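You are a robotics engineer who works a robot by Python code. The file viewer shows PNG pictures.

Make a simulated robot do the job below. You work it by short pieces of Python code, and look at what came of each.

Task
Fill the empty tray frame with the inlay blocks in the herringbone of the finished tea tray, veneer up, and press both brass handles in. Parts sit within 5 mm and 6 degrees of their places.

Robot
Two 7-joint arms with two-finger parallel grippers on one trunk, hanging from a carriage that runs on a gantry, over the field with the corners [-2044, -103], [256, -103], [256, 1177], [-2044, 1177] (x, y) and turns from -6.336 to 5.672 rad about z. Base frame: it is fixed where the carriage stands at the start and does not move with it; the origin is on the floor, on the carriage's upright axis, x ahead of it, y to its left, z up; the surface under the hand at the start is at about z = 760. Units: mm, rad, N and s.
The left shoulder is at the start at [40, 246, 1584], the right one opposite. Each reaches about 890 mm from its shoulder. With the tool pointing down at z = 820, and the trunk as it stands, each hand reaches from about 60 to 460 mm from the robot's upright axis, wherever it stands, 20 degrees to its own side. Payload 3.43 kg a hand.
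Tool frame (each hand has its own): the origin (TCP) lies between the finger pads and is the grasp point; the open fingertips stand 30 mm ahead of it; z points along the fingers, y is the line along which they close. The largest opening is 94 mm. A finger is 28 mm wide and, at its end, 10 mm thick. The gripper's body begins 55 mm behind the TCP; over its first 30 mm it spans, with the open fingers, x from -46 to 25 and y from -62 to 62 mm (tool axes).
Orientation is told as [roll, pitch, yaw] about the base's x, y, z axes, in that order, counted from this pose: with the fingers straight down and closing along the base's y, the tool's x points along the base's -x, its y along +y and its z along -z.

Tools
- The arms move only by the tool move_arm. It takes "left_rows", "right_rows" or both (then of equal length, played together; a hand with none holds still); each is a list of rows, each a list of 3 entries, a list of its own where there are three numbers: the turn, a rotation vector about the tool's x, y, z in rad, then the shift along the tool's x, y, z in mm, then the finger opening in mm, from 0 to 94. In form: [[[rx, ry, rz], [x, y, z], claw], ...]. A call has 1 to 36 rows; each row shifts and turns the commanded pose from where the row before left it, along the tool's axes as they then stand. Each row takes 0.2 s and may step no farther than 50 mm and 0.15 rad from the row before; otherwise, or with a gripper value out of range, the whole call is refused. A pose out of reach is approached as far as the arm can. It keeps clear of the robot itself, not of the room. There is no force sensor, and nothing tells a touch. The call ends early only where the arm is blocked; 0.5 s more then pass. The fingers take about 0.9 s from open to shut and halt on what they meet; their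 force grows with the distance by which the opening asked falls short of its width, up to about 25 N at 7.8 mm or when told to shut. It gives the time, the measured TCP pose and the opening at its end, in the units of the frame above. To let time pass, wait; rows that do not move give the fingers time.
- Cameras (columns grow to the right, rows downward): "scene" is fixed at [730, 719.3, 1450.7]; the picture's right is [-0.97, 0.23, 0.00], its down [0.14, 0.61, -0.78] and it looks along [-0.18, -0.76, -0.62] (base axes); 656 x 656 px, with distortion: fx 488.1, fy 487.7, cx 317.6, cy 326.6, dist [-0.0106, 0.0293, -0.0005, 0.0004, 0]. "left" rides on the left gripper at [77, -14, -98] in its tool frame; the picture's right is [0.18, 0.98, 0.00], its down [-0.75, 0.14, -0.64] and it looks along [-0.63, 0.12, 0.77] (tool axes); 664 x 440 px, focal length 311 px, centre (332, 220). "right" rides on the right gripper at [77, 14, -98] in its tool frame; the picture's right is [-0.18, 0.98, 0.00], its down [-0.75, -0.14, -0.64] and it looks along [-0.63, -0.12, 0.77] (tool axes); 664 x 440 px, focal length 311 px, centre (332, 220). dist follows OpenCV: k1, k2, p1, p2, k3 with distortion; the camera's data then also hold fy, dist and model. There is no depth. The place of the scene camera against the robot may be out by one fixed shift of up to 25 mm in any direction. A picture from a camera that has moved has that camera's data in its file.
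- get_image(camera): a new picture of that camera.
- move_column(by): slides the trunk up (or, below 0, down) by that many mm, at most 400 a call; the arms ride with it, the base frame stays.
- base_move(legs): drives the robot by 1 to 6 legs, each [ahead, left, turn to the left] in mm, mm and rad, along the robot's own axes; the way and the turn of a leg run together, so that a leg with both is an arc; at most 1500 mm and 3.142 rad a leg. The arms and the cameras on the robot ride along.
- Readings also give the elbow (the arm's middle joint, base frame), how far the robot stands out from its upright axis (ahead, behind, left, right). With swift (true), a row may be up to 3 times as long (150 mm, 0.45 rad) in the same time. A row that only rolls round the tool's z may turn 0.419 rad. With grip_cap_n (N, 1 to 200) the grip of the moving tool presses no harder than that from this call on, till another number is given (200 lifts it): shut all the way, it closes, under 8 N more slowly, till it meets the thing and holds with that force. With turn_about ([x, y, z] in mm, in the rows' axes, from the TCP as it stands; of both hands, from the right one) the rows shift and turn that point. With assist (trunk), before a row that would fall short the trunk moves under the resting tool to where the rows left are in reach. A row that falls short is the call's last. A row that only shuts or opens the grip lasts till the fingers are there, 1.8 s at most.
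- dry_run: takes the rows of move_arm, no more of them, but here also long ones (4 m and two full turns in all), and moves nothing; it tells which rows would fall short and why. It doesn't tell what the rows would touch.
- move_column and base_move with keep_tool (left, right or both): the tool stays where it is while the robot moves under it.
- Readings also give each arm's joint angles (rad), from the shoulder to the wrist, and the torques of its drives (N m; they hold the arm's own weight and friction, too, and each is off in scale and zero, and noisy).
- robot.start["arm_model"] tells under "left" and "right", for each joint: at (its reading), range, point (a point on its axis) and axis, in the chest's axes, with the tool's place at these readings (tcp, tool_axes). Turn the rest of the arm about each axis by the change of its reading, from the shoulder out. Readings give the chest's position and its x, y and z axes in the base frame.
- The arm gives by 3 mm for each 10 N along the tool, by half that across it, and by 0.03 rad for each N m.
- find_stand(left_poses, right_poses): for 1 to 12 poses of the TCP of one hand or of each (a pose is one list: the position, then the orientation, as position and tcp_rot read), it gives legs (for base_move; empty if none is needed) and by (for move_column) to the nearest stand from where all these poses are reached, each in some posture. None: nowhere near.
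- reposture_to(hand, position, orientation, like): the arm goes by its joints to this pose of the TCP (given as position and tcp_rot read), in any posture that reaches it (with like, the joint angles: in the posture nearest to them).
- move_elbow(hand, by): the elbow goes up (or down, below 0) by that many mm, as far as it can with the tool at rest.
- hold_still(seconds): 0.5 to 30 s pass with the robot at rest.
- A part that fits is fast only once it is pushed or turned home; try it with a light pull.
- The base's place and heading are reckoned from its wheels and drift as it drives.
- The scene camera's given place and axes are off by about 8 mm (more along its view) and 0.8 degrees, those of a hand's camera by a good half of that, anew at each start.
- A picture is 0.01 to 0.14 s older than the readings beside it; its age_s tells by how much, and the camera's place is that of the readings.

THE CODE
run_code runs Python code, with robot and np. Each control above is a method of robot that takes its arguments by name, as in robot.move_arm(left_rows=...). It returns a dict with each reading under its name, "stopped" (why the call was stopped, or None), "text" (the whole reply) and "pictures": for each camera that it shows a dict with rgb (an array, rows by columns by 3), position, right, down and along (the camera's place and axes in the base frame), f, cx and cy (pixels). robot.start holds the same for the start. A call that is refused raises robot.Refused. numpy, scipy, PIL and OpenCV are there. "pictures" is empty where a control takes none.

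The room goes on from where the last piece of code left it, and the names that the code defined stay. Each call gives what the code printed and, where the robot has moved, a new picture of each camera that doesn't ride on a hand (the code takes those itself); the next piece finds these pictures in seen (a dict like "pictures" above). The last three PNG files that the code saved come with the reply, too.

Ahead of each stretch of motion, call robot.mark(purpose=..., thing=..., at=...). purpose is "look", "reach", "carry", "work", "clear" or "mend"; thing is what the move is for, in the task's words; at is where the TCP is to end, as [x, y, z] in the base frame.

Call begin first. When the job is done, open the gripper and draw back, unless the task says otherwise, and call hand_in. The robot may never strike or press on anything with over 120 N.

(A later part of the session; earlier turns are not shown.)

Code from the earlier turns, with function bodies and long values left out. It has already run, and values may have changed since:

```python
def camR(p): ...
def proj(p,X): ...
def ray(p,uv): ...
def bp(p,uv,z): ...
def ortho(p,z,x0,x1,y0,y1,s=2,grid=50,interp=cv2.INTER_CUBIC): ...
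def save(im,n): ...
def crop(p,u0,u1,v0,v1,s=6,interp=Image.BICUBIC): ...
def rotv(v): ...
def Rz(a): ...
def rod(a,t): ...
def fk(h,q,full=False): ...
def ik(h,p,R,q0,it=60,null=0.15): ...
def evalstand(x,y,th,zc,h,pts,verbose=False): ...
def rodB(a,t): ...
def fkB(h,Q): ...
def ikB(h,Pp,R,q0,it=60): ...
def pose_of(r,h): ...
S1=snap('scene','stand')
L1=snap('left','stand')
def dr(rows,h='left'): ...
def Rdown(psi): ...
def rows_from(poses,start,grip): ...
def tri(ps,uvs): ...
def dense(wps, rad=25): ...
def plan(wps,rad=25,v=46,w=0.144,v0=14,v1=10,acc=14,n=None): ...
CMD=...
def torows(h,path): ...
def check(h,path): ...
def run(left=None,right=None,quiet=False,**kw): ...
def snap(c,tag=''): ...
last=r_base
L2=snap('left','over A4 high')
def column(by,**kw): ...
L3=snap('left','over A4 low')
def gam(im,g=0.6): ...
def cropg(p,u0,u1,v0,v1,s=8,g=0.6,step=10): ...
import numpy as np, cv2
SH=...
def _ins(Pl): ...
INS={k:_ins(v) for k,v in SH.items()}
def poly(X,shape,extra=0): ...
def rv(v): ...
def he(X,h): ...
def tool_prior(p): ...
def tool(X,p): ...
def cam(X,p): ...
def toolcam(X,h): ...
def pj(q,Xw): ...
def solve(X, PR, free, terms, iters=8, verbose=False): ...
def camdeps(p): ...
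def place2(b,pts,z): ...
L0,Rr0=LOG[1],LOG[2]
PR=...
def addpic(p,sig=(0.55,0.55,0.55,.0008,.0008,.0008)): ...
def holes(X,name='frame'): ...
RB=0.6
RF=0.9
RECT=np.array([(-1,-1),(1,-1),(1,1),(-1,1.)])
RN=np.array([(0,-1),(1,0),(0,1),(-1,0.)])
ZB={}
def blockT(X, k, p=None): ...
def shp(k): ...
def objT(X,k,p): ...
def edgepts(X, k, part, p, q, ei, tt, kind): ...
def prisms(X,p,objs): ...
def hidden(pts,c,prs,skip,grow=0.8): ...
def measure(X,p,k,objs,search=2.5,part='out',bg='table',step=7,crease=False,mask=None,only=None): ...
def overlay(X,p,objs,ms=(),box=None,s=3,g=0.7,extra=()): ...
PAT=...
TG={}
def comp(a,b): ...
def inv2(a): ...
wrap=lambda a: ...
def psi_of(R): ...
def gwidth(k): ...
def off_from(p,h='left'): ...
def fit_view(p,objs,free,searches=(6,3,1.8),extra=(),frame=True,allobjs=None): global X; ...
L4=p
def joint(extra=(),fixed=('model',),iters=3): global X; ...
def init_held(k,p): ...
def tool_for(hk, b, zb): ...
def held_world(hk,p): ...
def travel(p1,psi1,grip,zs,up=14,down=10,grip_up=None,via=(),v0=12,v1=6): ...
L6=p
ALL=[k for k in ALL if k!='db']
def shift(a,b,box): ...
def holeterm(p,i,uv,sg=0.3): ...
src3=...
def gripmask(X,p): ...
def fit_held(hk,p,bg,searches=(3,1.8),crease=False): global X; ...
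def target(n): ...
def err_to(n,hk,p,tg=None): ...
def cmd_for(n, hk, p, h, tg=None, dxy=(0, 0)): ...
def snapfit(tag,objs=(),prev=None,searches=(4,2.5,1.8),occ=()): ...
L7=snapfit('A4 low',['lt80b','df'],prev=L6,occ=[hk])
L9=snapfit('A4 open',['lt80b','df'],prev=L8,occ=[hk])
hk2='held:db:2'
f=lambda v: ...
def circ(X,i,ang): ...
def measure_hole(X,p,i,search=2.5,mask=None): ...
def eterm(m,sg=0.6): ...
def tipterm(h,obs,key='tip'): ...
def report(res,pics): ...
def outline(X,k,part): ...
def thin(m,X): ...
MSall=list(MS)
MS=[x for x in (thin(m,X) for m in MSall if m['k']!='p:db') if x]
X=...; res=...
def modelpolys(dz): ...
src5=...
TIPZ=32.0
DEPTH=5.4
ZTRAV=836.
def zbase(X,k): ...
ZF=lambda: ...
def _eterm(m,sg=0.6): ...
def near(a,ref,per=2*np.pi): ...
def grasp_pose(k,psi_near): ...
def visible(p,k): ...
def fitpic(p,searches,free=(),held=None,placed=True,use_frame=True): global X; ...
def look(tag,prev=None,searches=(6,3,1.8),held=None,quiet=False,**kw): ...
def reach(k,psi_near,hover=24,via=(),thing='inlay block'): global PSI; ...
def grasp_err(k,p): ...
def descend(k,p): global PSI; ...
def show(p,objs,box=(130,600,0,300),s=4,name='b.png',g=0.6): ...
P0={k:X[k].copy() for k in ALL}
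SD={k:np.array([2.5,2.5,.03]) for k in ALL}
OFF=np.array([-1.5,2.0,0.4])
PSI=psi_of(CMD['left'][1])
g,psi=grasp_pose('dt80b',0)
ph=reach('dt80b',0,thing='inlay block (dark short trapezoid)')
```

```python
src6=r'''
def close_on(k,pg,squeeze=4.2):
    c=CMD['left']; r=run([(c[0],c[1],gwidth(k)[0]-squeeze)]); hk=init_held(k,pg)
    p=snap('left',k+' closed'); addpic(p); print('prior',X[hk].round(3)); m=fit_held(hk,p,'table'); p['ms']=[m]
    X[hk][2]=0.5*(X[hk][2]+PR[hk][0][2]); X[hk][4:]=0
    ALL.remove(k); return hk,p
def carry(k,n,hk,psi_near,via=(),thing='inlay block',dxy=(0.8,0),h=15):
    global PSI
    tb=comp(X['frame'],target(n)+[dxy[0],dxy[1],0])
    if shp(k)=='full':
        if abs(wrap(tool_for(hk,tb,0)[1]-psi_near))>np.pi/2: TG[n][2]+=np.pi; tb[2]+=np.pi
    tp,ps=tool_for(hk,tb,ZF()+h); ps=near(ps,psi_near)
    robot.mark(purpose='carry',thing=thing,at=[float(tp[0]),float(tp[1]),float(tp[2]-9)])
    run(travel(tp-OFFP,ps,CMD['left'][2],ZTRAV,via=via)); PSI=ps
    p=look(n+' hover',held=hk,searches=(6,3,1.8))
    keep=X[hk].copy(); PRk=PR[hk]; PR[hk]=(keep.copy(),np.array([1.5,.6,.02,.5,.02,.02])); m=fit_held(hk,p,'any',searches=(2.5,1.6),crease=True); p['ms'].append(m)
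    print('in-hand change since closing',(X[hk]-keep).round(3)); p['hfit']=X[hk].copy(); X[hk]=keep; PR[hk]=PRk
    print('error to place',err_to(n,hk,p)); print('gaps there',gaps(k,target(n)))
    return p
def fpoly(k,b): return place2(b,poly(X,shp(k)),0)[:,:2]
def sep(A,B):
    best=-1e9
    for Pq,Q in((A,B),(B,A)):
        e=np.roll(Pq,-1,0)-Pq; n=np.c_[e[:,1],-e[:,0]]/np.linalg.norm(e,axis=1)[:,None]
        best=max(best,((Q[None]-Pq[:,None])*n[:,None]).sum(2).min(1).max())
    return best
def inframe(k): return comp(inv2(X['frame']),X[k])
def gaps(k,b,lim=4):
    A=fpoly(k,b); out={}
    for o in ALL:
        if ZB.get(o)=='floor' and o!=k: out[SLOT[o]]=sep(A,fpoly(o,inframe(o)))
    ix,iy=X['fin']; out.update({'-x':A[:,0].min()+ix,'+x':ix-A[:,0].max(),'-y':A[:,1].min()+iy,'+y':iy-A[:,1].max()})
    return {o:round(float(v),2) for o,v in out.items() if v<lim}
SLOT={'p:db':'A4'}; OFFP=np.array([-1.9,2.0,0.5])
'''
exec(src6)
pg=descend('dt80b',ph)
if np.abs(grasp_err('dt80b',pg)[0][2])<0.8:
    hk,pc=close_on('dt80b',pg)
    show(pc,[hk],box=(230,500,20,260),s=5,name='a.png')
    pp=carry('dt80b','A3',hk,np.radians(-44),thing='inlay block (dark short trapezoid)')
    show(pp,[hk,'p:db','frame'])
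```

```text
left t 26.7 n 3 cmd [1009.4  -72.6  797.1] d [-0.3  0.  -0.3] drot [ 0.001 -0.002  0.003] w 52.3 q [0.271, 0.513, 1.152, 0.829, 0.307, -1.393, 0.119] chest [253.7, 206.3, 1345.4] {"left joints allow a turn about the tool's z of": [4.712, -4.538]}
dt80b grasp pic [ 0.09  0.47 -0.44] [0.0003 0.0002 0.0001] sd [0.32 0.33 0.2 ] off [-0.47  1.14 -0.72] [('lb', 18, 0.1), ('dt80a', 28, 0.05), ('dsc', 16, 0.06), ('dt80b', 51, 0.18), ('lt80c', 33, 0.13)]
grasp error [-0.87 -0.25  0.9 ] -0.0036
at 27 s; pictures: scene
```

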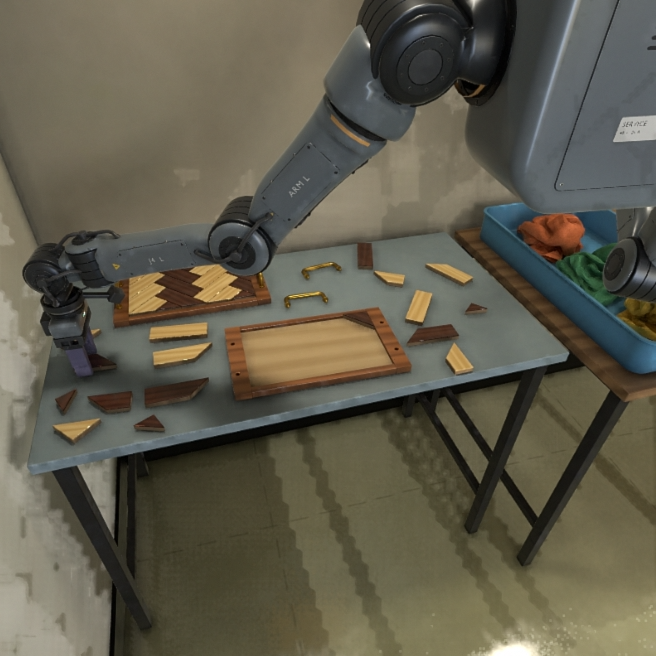

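```python
def close_on(k,pg,squeeze=4.2):
    c=CMD['left']; d,da=grasp_err(k,pg); dz=d[2] if abs(d[2])>0.5 else 0
    t,R=tool(X,pg); wd,ym=gwidth(k)
    r=run([(c[0]+[0,0,dz],c[1],c[2] if dz else wd-squeeze)]+([(c[0]+[0,0,dz],c[1],wd-squeeze)] if dz else []))
    # the pads centre and square the block
    g=comp(X[k],np.array([0,ym,0])); yv=R[:2,1]; g[:2]-=yv*((g[:2]-t[:2])@yv); g[2]=near(psi_of(R),g[2],np.pi)
    X[k]=comp(g,np.array([0,-ym,0])); P0[k]=X[k].copy(); SD[k]=np.array([.7,.7,.01])
    p=look(k+' closed',prev=pg,searches=(3,1.8))
    t,R=tool(X,p); bt,bR=blockT(X,k); o=R.T@(bt-t); Rr=R.T@bR@np.diag([1.,-1,-1]); yaw=np.arctan2(Rr[1,0],Rr[0,0]); y0=near(0,yaw,np.pi)
    hk='held:'+k; X[hk]=np.array([o[0],o[1],0.5*(yaw+y0),o[2]-X['H'][0],0,0]); PR[hk]=(X[hk].copy(),np.array([1.5,.6,.02,.4,.006,.006]))
    print(hk,X[hk].round(3),'yaw dev',round(yaw-y0,4),'depth',round(TIPZ-X[hk][3],2),'width',r['left_gripper_width'])
    ALL.remove(k); return hk,p
hk,pc=close_on('dt80b',pg)
show(pc,[hk],box=(230,500,20,260),s=4,name='a.png')
pp=carry('dt80b','A3',hk,np.radians(-44),thing='inlay block (dark short trapezoid)')
show(pp,[hk,'p:db','frame'])
```

```text
left t 27.6 n 2 cmd [1009.4  -72.6  798. ] d [-1.7  1.3  0.4] drot [ 0.001 -0.002  0.003] w 38.7 q [0.271, 0.513, 1.152, 0.834, 0.309, -1.396, 0.117] chest [253.7, 206.3, 1345.4] {"left joints allow a turn about the tool's z of": [4.712, -4.538]}
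dt80b closed pic [ 1.66 -0.21 -0.68] [ 0.0005  0.0001 -0.0001] sd [0.27 0.27 0.18] off [-0.59  1.14 -0.64] [('lb', 18, 0.08), ('dt80a', 28, 0.07), ('dsc', 23, 0.06), ('dt80b', 38, 0.19), ('lt80c', 41, 0.14)]
held:dt80b [ 2.241  0.036  0.001 26.675  0.     0.   ] yaw dev 0.0018 depth 5.32 width 38.7
left t 31.4 n 17 cmd [448.8 -44.4 821.4] d [-2.6  1.3  0.3] drot [-0.001  0.004  0.005] w 38.7 q [-0.553, 0.162, -0.265, 2.138, 0.328, -1.562, 0.843] chest [253.7, 206.3, 1345.4] {"left joints allow a turn about the tool's z of": [4.014, -2.793]}
A3 hover pic [ 0.84 -0.64 -0.02] [ 0.0001 -0.0005 -0.0004] sd [0.07 0.1  0.11] off [-1.56  1.53 -0.2 ] [('p:db', 16, 0.58), ('frame', 73, 0.06), ('frame', 39, 0.13), ('hole', 12, 0.58)]
held:dt80b [ 2.064  0.395  0.005 27.227 -0.028 -0.035] [0.169 0.168 0.006 0.315 0.013 0.012] 54 0.19
in-hand change since closing [-0.177  0.359  0.004  0.551 -0.028 -0.035]
error to place (array([ 1.02457646, -0.50076357,  0.00508214]), np.float64(14.30500121244961), array([0.00272666, 0.00042876, 0.99999619]))
gaps there {'A4': 0.35, '-x': 0.77}
at 31 s; pictures: scene, a.png, b.png
```

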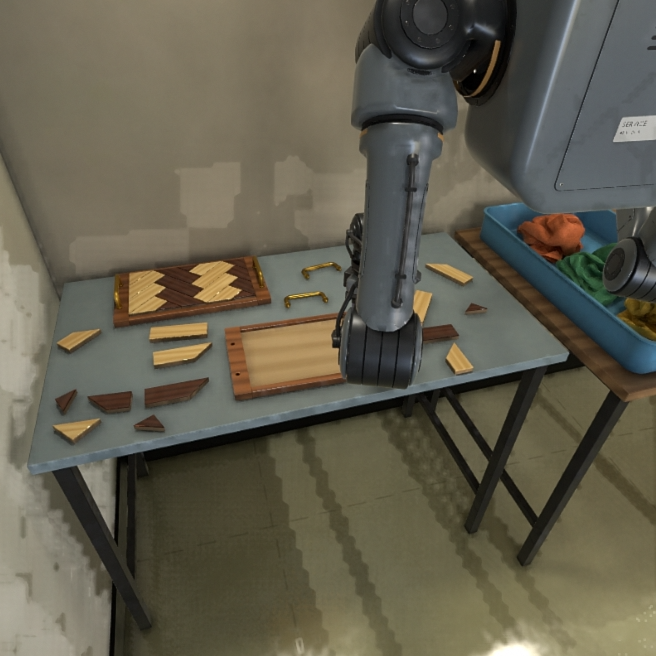

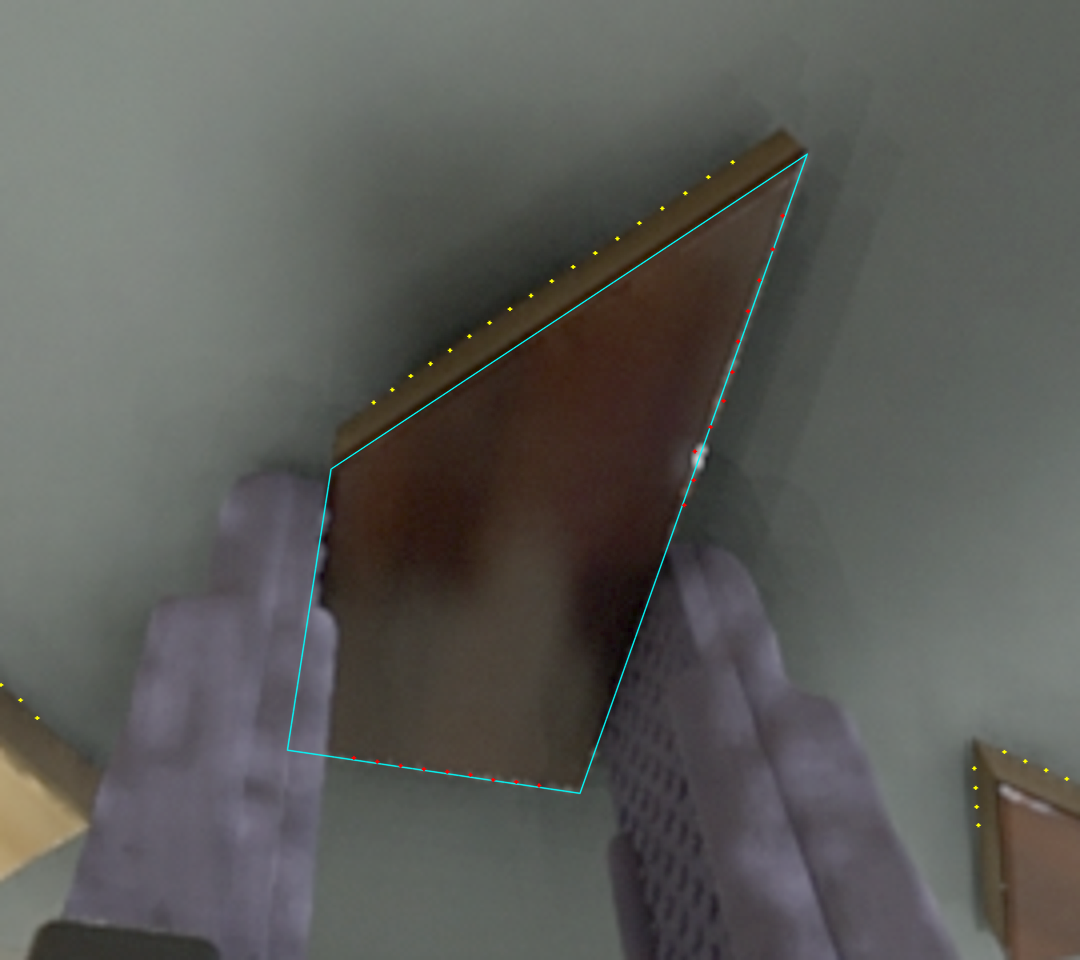

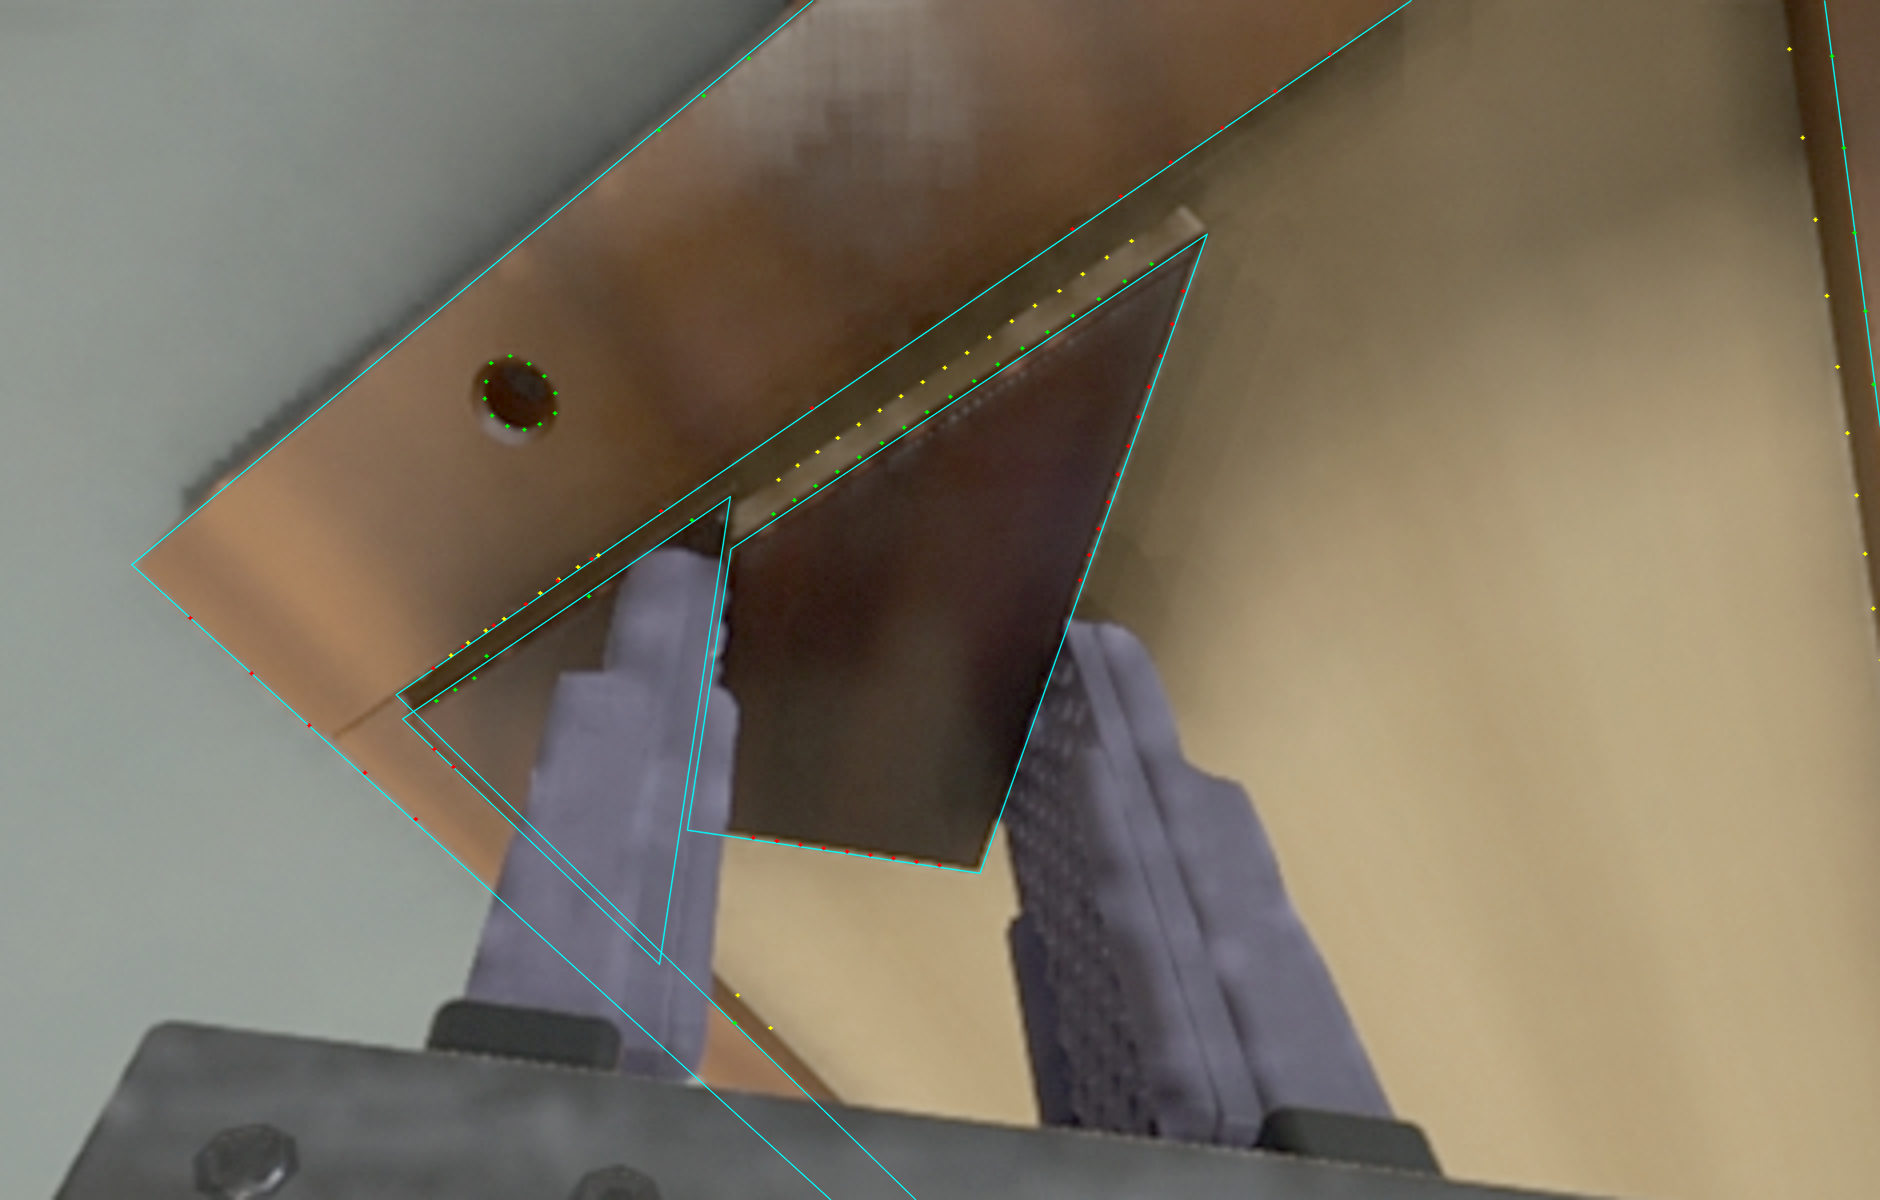

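```python
src7=r'''
ZV=1.5
def edgepts(X,k,part,p,q,ei,tt,kind):
    Pl,N,z0,z1,r=outline(X,k,part); t,R=objT(X,k,p); c=R.T@(q['position']-t)
    A=Pl[ei]; B=Pl[(ei+1)%len(Pl)]; xy=A+(B-A)*tt[:,None]; n=N[ei]
    a=((c[:2]-xy)*n).sum(1); b=c[2]-z1; L=np.hypot(a,b); fr=k in('frame','model')
    mn=np.where(kind==1,b/L,0.8 if fr else 1.0); mz=np.where(kind==1,-a/L,0.6 if fr else 1-ZV/r)
    top=kind>0
    pts=np.c_[xy+n*(np.where(top,r*(mn-1),0))[:,None],np.where(top,z1+r*(mz-1),z0)]
    return pts@R.T+t
def hidden(pts,c,prs,skip,grow=0.8):
    hid=np.zeros(len(pts),bool)
    for k,t,R,Pl,N,h in prs:
        g=-1.0 if k==skip else grow; gt=g if k==skip else -0.2
        if grow==0 and k!=skip:
            low=((pts-t)@R)[:,2]<h-3.0      # feet of things that stand close beside another
            a=(pts-t)@R; hid|=low&(a[:,2]>-1.5)&((a[:,:2]@N.T-(Pl*N).sum(1)).max(1)<3.5)
        a=(pts-t)@R; d=(c-pts)@R
        Ns=np.vstack([np.c_[N,np.zeros(len(N))],[0,0,1],[0,0,-1]]); off=np.r_[(Pl*N).sum(1)+g,h+gt,0]
        num=off-a@Ns.T; den=d@Ns.T; den[np.abs(den)<1e-9]=1e-9; tt=num/den
        lo=np.where(den<0,tt,-9).max(1); hi=np.where(den>0,tt,9).min(1)
        hid|=(np.maximum(lo,0.003)<hi)
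    return hid
def free_offset(k,tg,want=1.2,wall=0.4):
    best=None
    for dx in np.arange(-2,2.6,.2):
        for dy in np.arange(-2,2.1,.2):
            g=gaps(k,tg+[dx,dy,0]); c=0.04*(dx*dx+dy*dy)+sum(max(0,(wall if o[0] in '+-' else want)-v)**2 for o,v in g.items())
            if best is None or c<best[0]: best=(c,(round(dx,1),round(dy,1)),g)
    return best[1],best[2]
def lower(k,n,hk,p,h=None,tg=None,dxy=None,over=0.8):
    global PSI
    tg=target(n) if tg is None else tg; h=TIPZ-X[hk][3]+over if h is None else h
    if dxy is None: dxy,g=free_offset(k,tg); print('way in',dxy,g)
    h0=err_to(n,hk,p)[1]; f=lambda hh,d:cmd_for(n,hk,p,hh,tg,d)
    path=[f(max(h0-1.5,12.8),dxy),f((12.8+h)/2,dxy),f(h,dxy)]
    if np.hypot(*dxy)>0.3: path+=[f(h,(0,0))]
    r=run(path); PSI=near(psi_of(CMD['left'][1]),PSI)
    q=look(n+' low',prev=p,held=hk,searches=(2.5,1.8)); held_check(hk,q); e=err_to(n,hk,q,tg)
    print('error',e[0].round(3),'h',round(e[1],2),'asked',round(h,2),'gaps',gaps(k,tg+e[0]),'torques',p['read']['left_joint torques'][:4],r['left_joint torques'][:4]); return q
def held_check(hk,p):
    keep=X[hk].copy(); PRk=PR[hk]; PR[hk]=(keep.copy(),np.array([1.5,.6,.02,.5,.01,.01])); mk=gripmask(X,p); Xl=X
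    for s_ in (2.5,1.6):
        m=measure(Xl,p,hk,ALL+[hk],s_,mask=mk,bg='any',crease=True); Xl,sd,res=solve(Xl,PR,[hk],[eterm(m)],iters=4)
    p['ms'].append(m); p['hfit']=Xl[hk].copy(); PR[hk]=PRk; print('in-hand change',(Xl[hk]-keep).round(3),len(res[0]),np.median(np.abs(res[0])).round(2))
def release(k,n,hk,q,thing='inlay block',by=7):
    b=held_world(hk,q)[0]; c=CMD['left']
    robot.mark(purpose='clear',thing=thing,at=[float(v) for v in tool(X,q)[0]])
    run([(c[0],c[1],gwidth(k)[0]+by)],quiet=True)
    pk='p:'+k; X[pk]=b.copy(); P0[pk]=b.copy(); SD[pk]=np.array([.8,.8,.015]); ZB[pk]='floor'; SLOT[pk]=n; ALL.append(pk)
    p=look(n+' open',prev=q,searches=(2.5,2.0,1.6)); e=inframe(pk)-target(n); e[2]=wrap(e[2])
    print(n,'lies at',e.round(3),'gaps',gaps(pk,inframe(pk))); seat(pk,p); return p
def seat(pk,p):
    t,R=tool(X,p); bt,bR=blockT(X,pk); o=R.T@(bt-t); Rr=R.T@bR@np.diag([1.,-1,-1]); h2='held:'+pk[2:]+':t'
    Xl=dict(X); Xl[h2]=np.array([o[0],o[1],np.arctan2(Rr[1,0],Rr[0,0]),o[2]-X['H'][0],0,0]); PRl={h2:(Xl[h2].copy(),np.array([2,2,.03,3,.02,.02]))}; mk=gripmask(X,p)
    for s_ in (3,1.8):
        m=measure(Xl,p,h2,[k for k in ALL if k!=pk]+[h2],s_,mask=mk,bg='any',crease=True); Xl,sd,res=solve(Xl,PRl,[h2],[eterm(m)],iters=4)
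    print('free fit of the laid block: change',(Xl[h2]-PRl[h2][0]).round(3),'sd',sd[h2].round(3))
def carry(k,n,hk,psi_near,via=(),thing='inlay block',dxy=(0.8,0),h=15.5):
    global PSI
    tb=comp(X['frame'],target(n)+[dxy[0],dxy[1],0])
    if shp(k)=='full':
        if abs(wrap(tool_for(hk,tb,0)[1]-psi_near))>np.pi/2: TG[n][2]+=np.pi; tb[2]+=np.pi
    tp,ps=tool_for(hk,tb,ZF()+h); ps=near(ps,psi_near)
    robot.mark(purpose='carry',thing=thing,at=[float(tp[0]),float(tp[1]),float(tp[2]-9)])
    run(travel(tp-OFFP,ps,CMD['left'][2],ZTRAV,via=via)); PSI=ps
    p=look(n+' hover',held=hk,searches=(6,3,1.8)); held_check(hk,p)
    e=err_to(n,hk,p); print('error to place',e[0].round(3),round(e[1],2),e[2].round(4),'gaps there',gaps(k,target(n)))
    return p
'''
exec(src7)
held_check(hk,pp)
pl_=lower('dt80b','A3',hk,pp)
show(pl_,[hk,'p:db','frame'])
```

```text
in-hand change [-0.222 -0.068  0.001  0.361 -0.005 -0.003] 56 0.08
way in (np.float64(0.6), np.float64(0.6)) {'A4': 1.2, '-x': 1.37}
left t 32.3 n 4 cmd [447.7 -43.9 813.2] d [-1.5  0.9  0.4] drot [-0.001  0.004  0.001] w 38.7 q [-0.553, 0.148, -0.257, 2.114, 0.323, -1.541, 0.826] chest [253.7, 206.4, 1345.4] {"left joints allow a turn about the tool's z of": [4.887, -2.793]}
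A3 low pic [ 0.69 -0.11 -0.37] [ 0.0003 -0.0012  0.0004] sd [0.06 0.09 0.1 ] off [-0.81  1.36 -0.38] [('p:db', 5, 0.99), ('frame', 66, 0.09), ('frame', 45, 0.14), ('hole', 12, 0.4)]
in-hand change [-0.277 -0.088  0.001  0.392 -0.005 -0.004] 56 0.08
error [ 0.737 -0.184 -0.003] h 5.94 asked 6.12 gaps {'A4': 0.45, '-x': 1.5} torques [-0.45, 0.17, 0.26, 7.69] [0.01, -0.22, 0.08, 7.33]
at 32 s; pictures: scene, b.png
```

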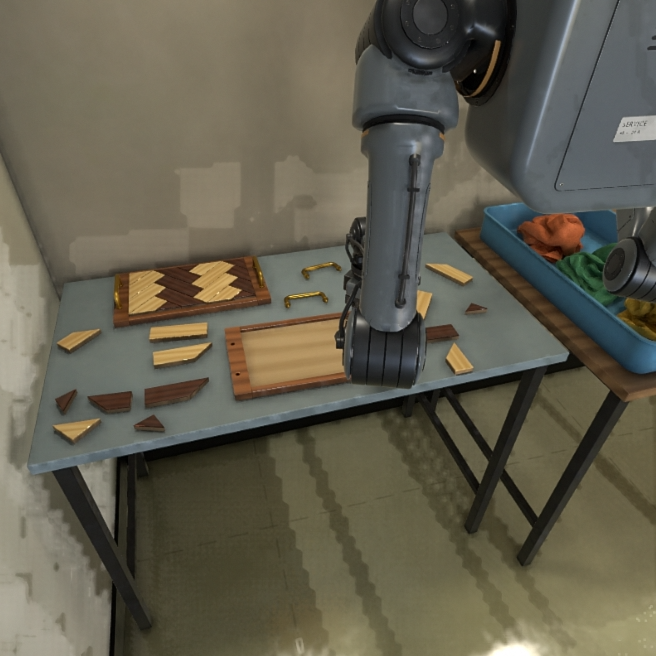

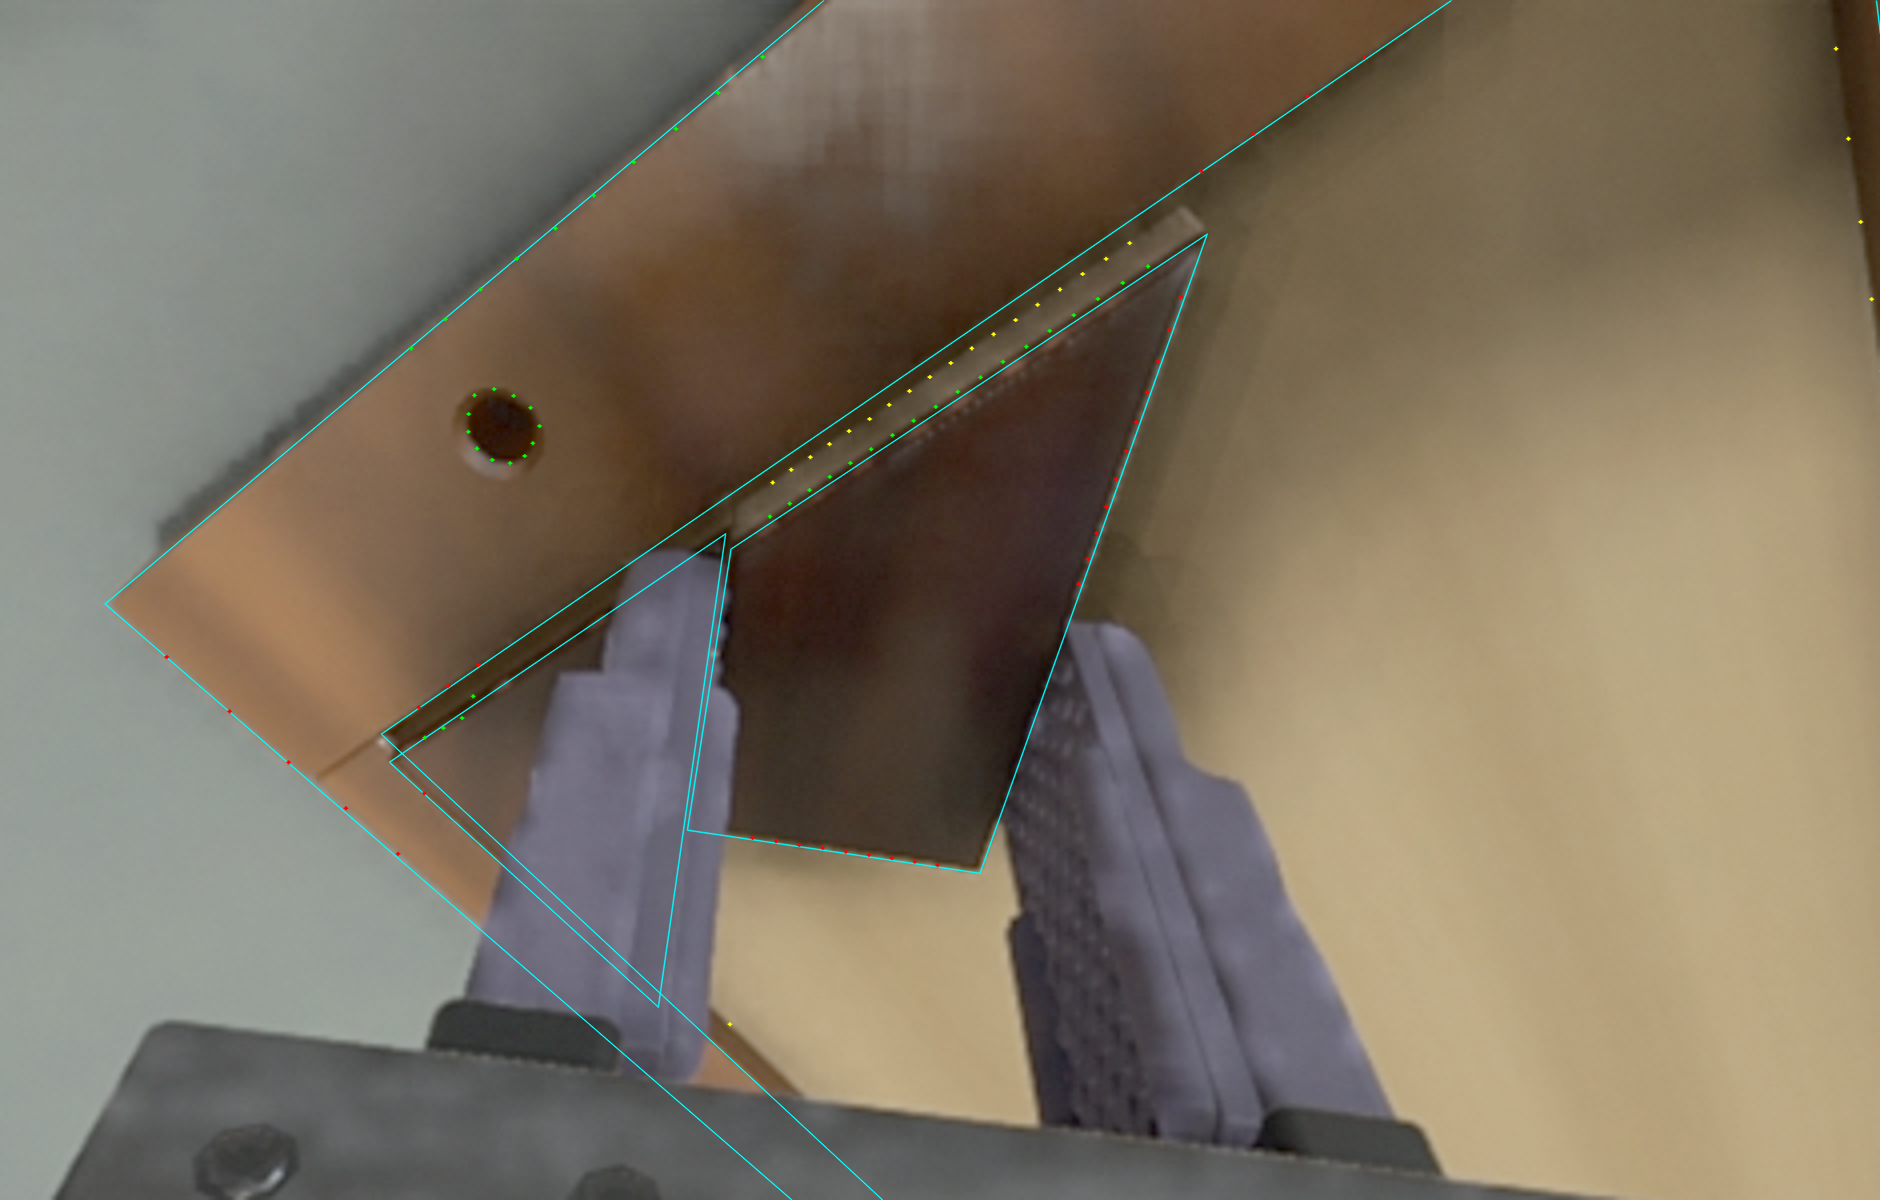

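```python
def release(k,n,hk,q,thing='inlay block',by=7,tg=None,fix=True):
    global PSI
    b=held_world(hk,q)[0]; e,h,_=err_to(n,hk,q,tg); c=CMD['left']; path=[]
    robot.mark(purpose='clear',thing=thing,at=[float(v) for v in tool(X,q)[0]])
    if fix and (np.hypot(e[0],e[1])>0.5 or abs(e[2])>0.008):
        c=cmd_for(n,hk,q,h,tg); path=[c]; b=comp(X['frame'],target(n) if tg is None else tg)
    run(path+[(c[0],c[1],gwidth(k)[0]+by)],quiet=True); PSI=near(psi_of(c[1]),PSI)
    pk='p:'+k; X[pk]=b.copy(); P0[pk]=b.copy(); SD[pk]=np.array([.8,.8,.015]); ZB[pk]='floor'; SLOT[pk]=n; ALL.append(pk)
    p=look(n+' open',prev=q,searches=(2.5,2.0,1.6)); e=inframe(pk)-target(n); e[2]=wrap(e[2])
    print(n,'lies at',e.round(3),'gaps',gaps(pk,inframe(pk))); seat(pk,p); return p
placed=lambda:[k for k in ALL if ZB.get(k)=='floor']
po=release('dt80b','A3',hk,pl_,thing='inlay block (dark short trapezoid)')
show(po,placed()+['frame'])
for psn in (-4,-184):
    g,psi=grasp_pose('dt80a',np.radians(psn)); print(psn,check('left',travel(g+[0,0,24]-OFF,psi,56,ZTRAV)))
```

```text
A3 open pic [-0.48 -0.18 -0.39] [ 0.     -0.0005 -0.0002] sd [0.05 0.09 0.1 ] off [-0.76  1.21 -0.4 ] [('p:db', 16, 0.1), ('p:dt80b', 49, 0.18), ('frame', 69, 0.1), ('frame', 49, 0.13), ('hole', 12, 0.48)]
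A3 lies at [ 0.722 -0.166  0.006] gaps {'A4': 0.73, '-x': 1.19}
free fit of the laid block: change [ 0.177 -0.079 -0.001 -0.386 -0.004 -0.001] sd [0.392 0.241 0.006 0.701 0.013 0.018]
-4 every row is in reach
-184 every row is in reach
at 33 s; pictures: scene, b.png
```

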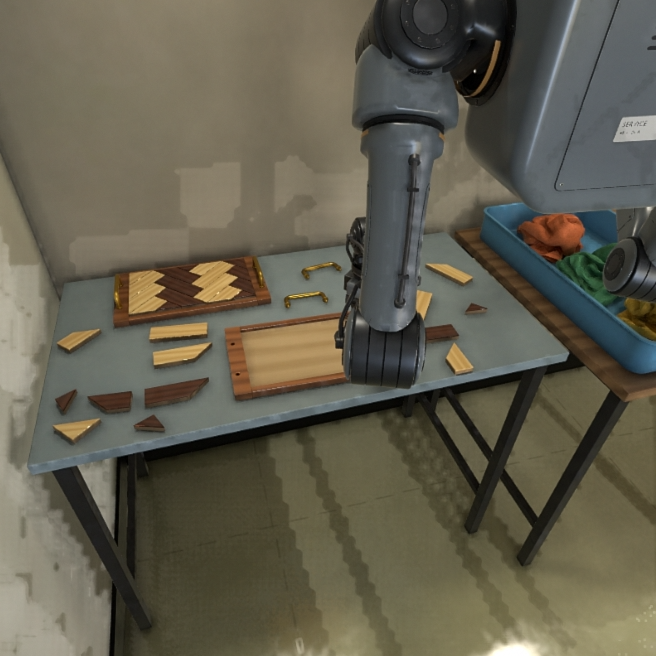

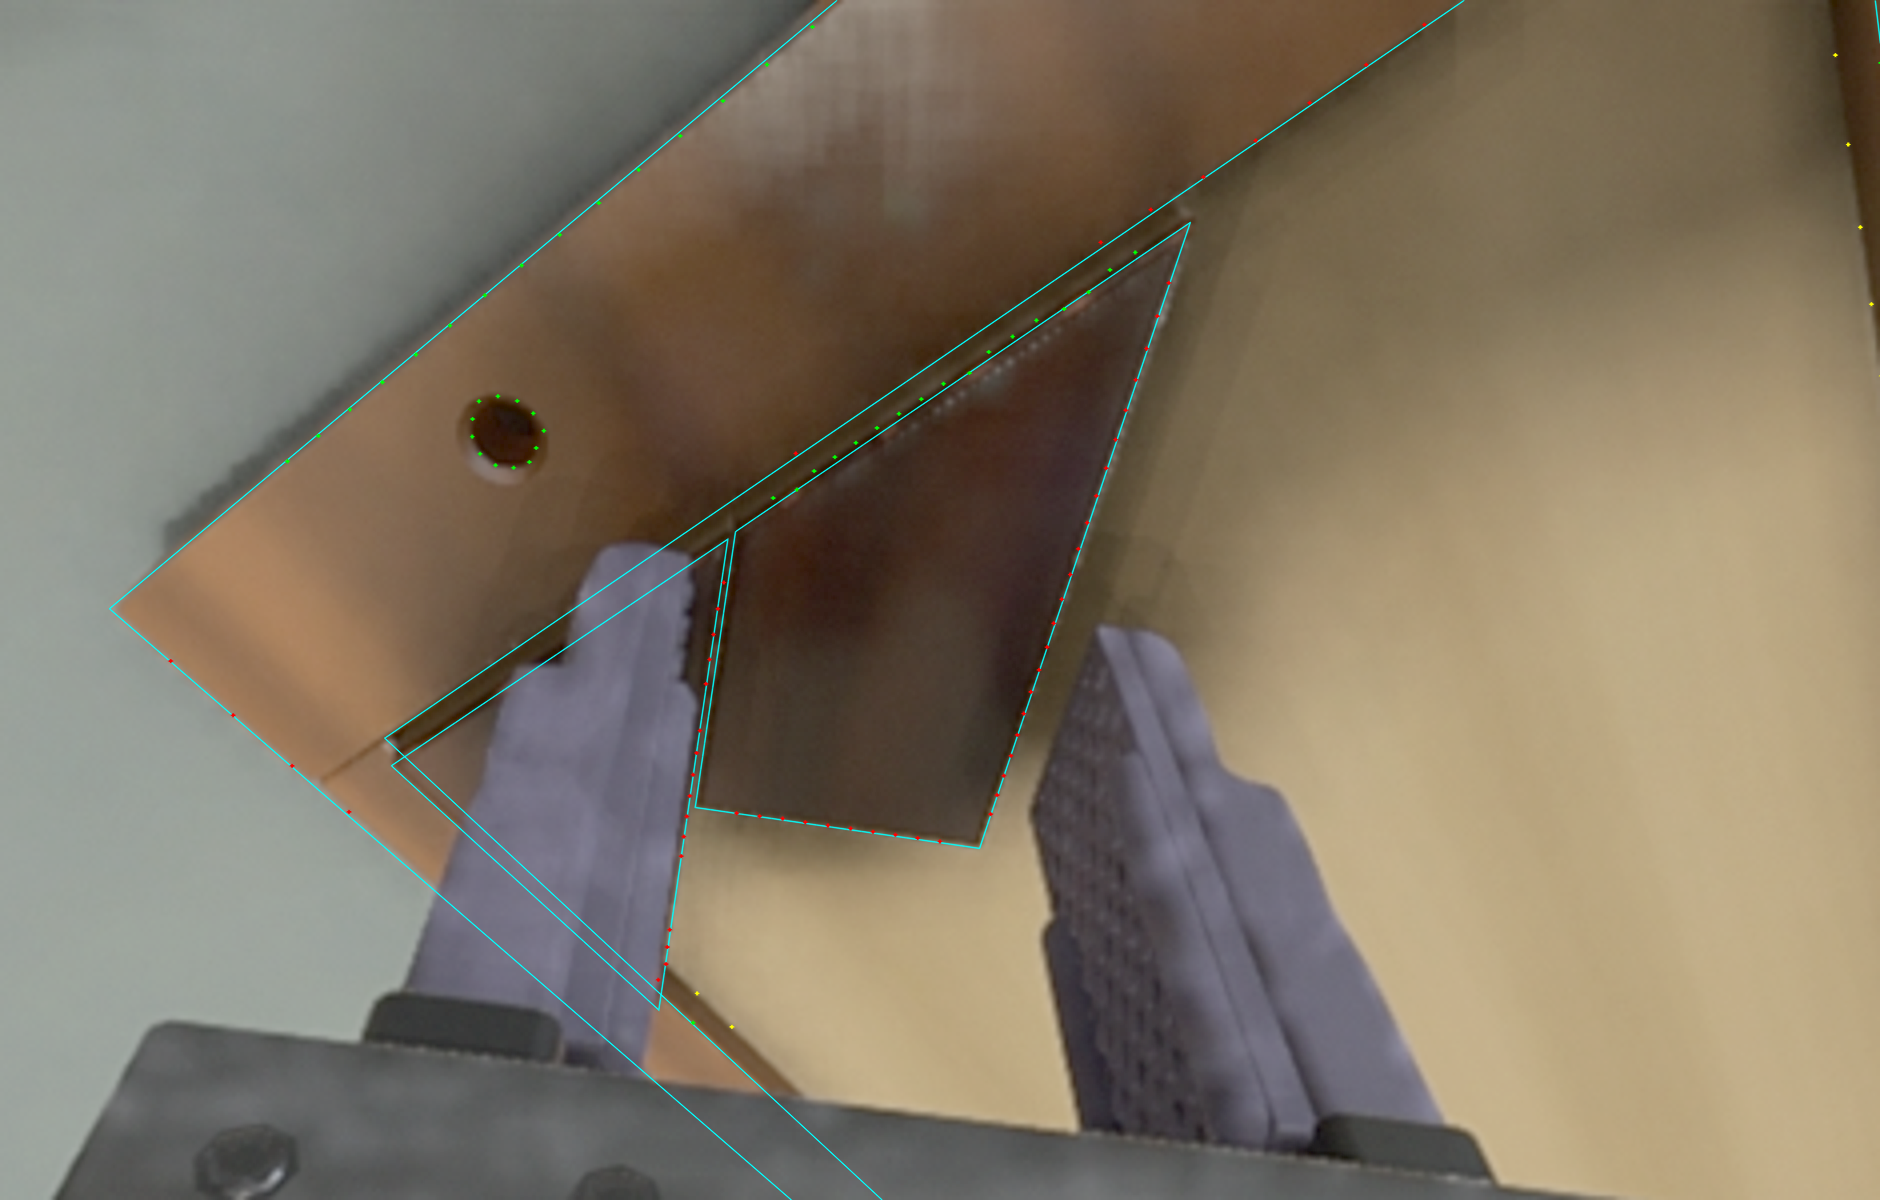

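```python
exec(src3.replace('(15.5,-1.5,18,-60,7)','(15.5,-2.8,18,-60,12)'))
def fetch(k,n,psi_pick,psi_place,thing,via1=(),via2=(),dxy=(0.8,0)):
    global ph,pg,pc,pp,hk
    b0=X[k].copy(); ph=reach(k,np.radians(psi_pick),via=via1,thing=thing)
    q=[f for f in ph['fitq'] if f[0]==k]
    if not q or q[0][1]<18 or q[0][2]>0.45 or np.abs(X[k]-b0)[:2].max()>5:
        show(ph,[k],box=(0,664,0,330),s=3); raise RuntimeError('poor fit at the hover')
    pg=descend(k,ph); d,da=grasp_err(k,pg)
    if np.abs(d).max()>2 or abs(da)>0.03: show(pg,[k]); raise RuntimeError('off at the grasp')
    hk,pc=close_on(k,pg)
    show(pc,[hk],box=(230,520,0,290),s=3,name='a.png')
    if abs(last['left_gripper_width']-gwidth(k)[0])>1.5: raise RuntimeError('grip width is off')
    pp=carry(k,n,hk,np.radians(psi_place),via=via2,thing=thing,dxy=dxy)
    show(pp,[hk]+placed()+['frame'],s=3,box=(60,664,0,300))
fetch('dt80a','A2',-184,-44,'inlay block (dark short trapezoid)',dxy=(1.0,0.4))
```

```text
left t 38.7 n 20 cmd [942.6  46.2 820.9] d [-2.5  3.1  0.5] drot [-0.004  0.001  0.003] w 55.2 q [0.035, 0.18, 1.408, 1.454, -0.023, -1.635, -2.937] chest [253.8, 206.3, 1345.3] {"left joints allow a turn about the tool's z of": [1.222, -6.283]}
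dt80a hover pic [ 0.12 -0.4  -0.26] [ 0.0002  0.     -0.0001] sd [0.39 0.38 0.27] off [-1.9   2.51 -0.02] [('lb', 12, 0.15), ('dt120b', 24, 0.24), ('dt80a', 44, 0.13), ('lfb', 17, 0.19)]
block moved in the fit by [ 0.472 -0.218 -0.001]
left t 39.8 n 3 cmd [943.5  45.5 797.3] d [-1.3  1.7  1.5] drot [-0.004  0.001  0.007] w 52.2 q [0.035, 0.19, 1.405, 1.377, -0.03, -1.567, -2.927] chest [253.7, 206.3, 1345.3] {"left joints allow a turn about the tool's z of": [2.618, -6.283]}
dt80a grasp pic [-0.44 -0.31 -1.05] [ 0.0006 -0.0002  0.0002] sd [0.31 0.31 0.21] off [-1.22  1.48  0.31] [('lb', 15, 0.17), ('dt120b', 14, 0.11), ('dt80a', 51, 0.14), ('lfb', 15, 0.3)]
grasp error [-0.55  1.12 -0.33] -0.0061
left t 40.7 n 1 cmd [943.5  45.5 797.3] d [-1.4  1.8  1.4] drot [-0.004  0.001  0.007] w 38.6 q [0.035, 0.19, 1.405, 1.375, -0.03, -1.567, -2.927] chest [253.7, 206.3, 1345.3] {"left joints allow a turn about the tool's z of": [2.618, -6.283]}
dt80a closed pic [-0.45 -0.18 -1.21] [ 0.0005 -0.0002 -0.0001] sd [0.33 0.33 0.22] off [-1.33  1.65  0.01] [('dsb', 6, 0.16), ('lb', 15, 0.11), ('dt120b', 10, 0.08), ('dt80a', 37, 0.14), ('lfb', 16, 0.28)]
held:dt80a [ 1.05   0.054 -0.004 26.635  0.     0.   ] yaw dev -0.0072 depth 5.37 width 38.6
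Traceback (most recent call last):
  File "code42", line 16, in <module>
    fetch('dt80a','A2',-184,-44,'inlay block (dark short trapezoid)',dxy=(1.0,0.4))
    ~~~~~^^^^^^^^^^^^^^^^^^^^^^^^^^^^^^^^^^^^^^^^^^^^^^^^^^^^^^^^^^^^^^^^^^^^^^^^^^
  File "code42", line 14, in fetch
    pp=carry(k,n,hk,np.radians(psi_place),via=via2,thing=thing,dxy=dxy)
  File "code12", line 48, in run
    if 'every row' not in t: raise RuntimeError(t)
                             ^^^^^^^^^^^^^^^^^^^^^
RuntimeError: left hand would fall short: row 19 (row 19: joint 5, 7 at its end (1 is at the shoulder); short by 23.0 mm and 0.105 rad; another posture of the arm reaches the last pose; with assist the robot looks for a place from which the rows are in reach)
at 41 s; pictures: scene, a.png
```

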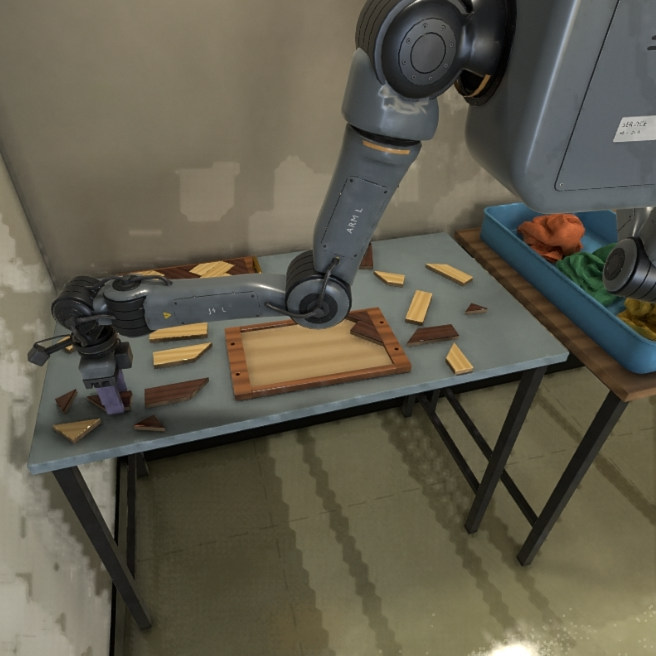

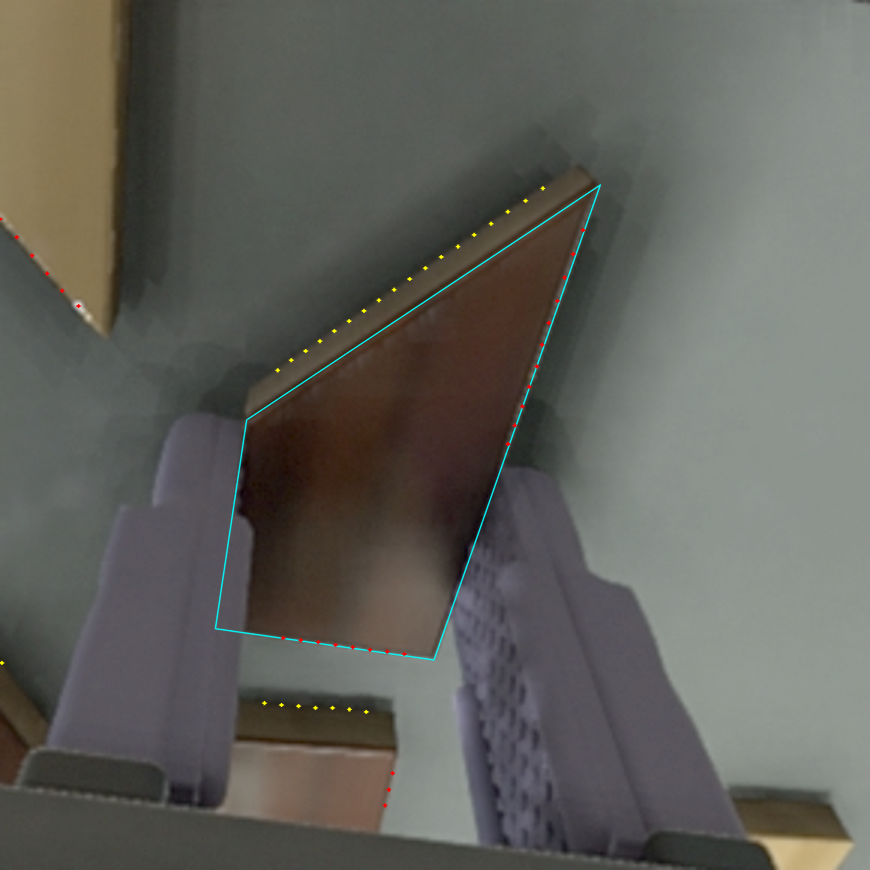

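```python
tb=comp(X['frame'],target('A2')+[1,.4,0]); tp,ps=tool_for(hk,tb,ZF()+15.5); ps=near(ps,np.radians(-44))
for vy in (0,-20,-40,-60,-90,-120):
    path=travel(tp-OFFP,ps,CMD['left'][2],ZTRAV,via=[(660,vy)]); print(vy,len(path),check('left',path)[:150])
```

```text
0 21 every row is in reach
-20 21 every row is in reach
-40 21 every row is in reach
-60 21 every row is in reach
-90 21 every row is in reach
-120 21 every row is in reach
at 41 s; pictures: scene
```

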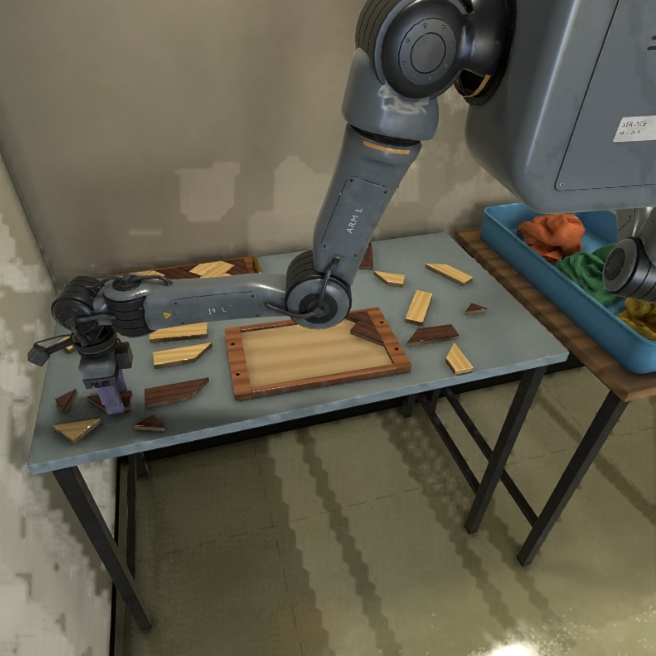

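```python
pp=carry('dt80a','A2',hk,np.radians(-44),via=[(660,-60)],thing='inlay block (dark short trapezoid)',dxy=(1.0,0.4))
show(pp,[hk]+placed()+['frame'],s=3,box=(60,664,0,300))
```

```text
left t 45.4 n 21 cmd [447.5  13.4 821.8] d [-0.8  1.5  1.1] drot [ 0.001 -0.001  0.002] w 38.5 q [-0.637, 0.3, -0.476, 2.208, 0.827, -1.487, 0.581] chest [253.9, 206.3, 1345.1] {"left joints allow a turn about the tool's z of": [5.061, -2.793]}
A2 hover pic [-0.37 -0.   -0.12] [ 0.001  -0.0003  0.0004] sd [0.07 0.08 0.15] off [-1.02  1.74  0.09] [('dt120a', 3, 0.02), ('lfa', 10, 0.06), ('p:db', 24, 0.3), ('p:dt80b', 14, 0.43), ('frame', 23, 0.16), ('frame', 31, 0.1), ('hole', 12, 0.57), ('hole', 12, 0.29)]
in-hand change [-0.368 -0.061 -0.006  0.37  -0.005 -0.003] 55 0.06
error to place [1.882 0.148 0.004] 15.09 [-0.0003 -0.0006  1.    ] gaps there {'A3': 0.43, '-x': 0.77, '+y': 1.98}
at 45 s; pictures: scene, b.png
```

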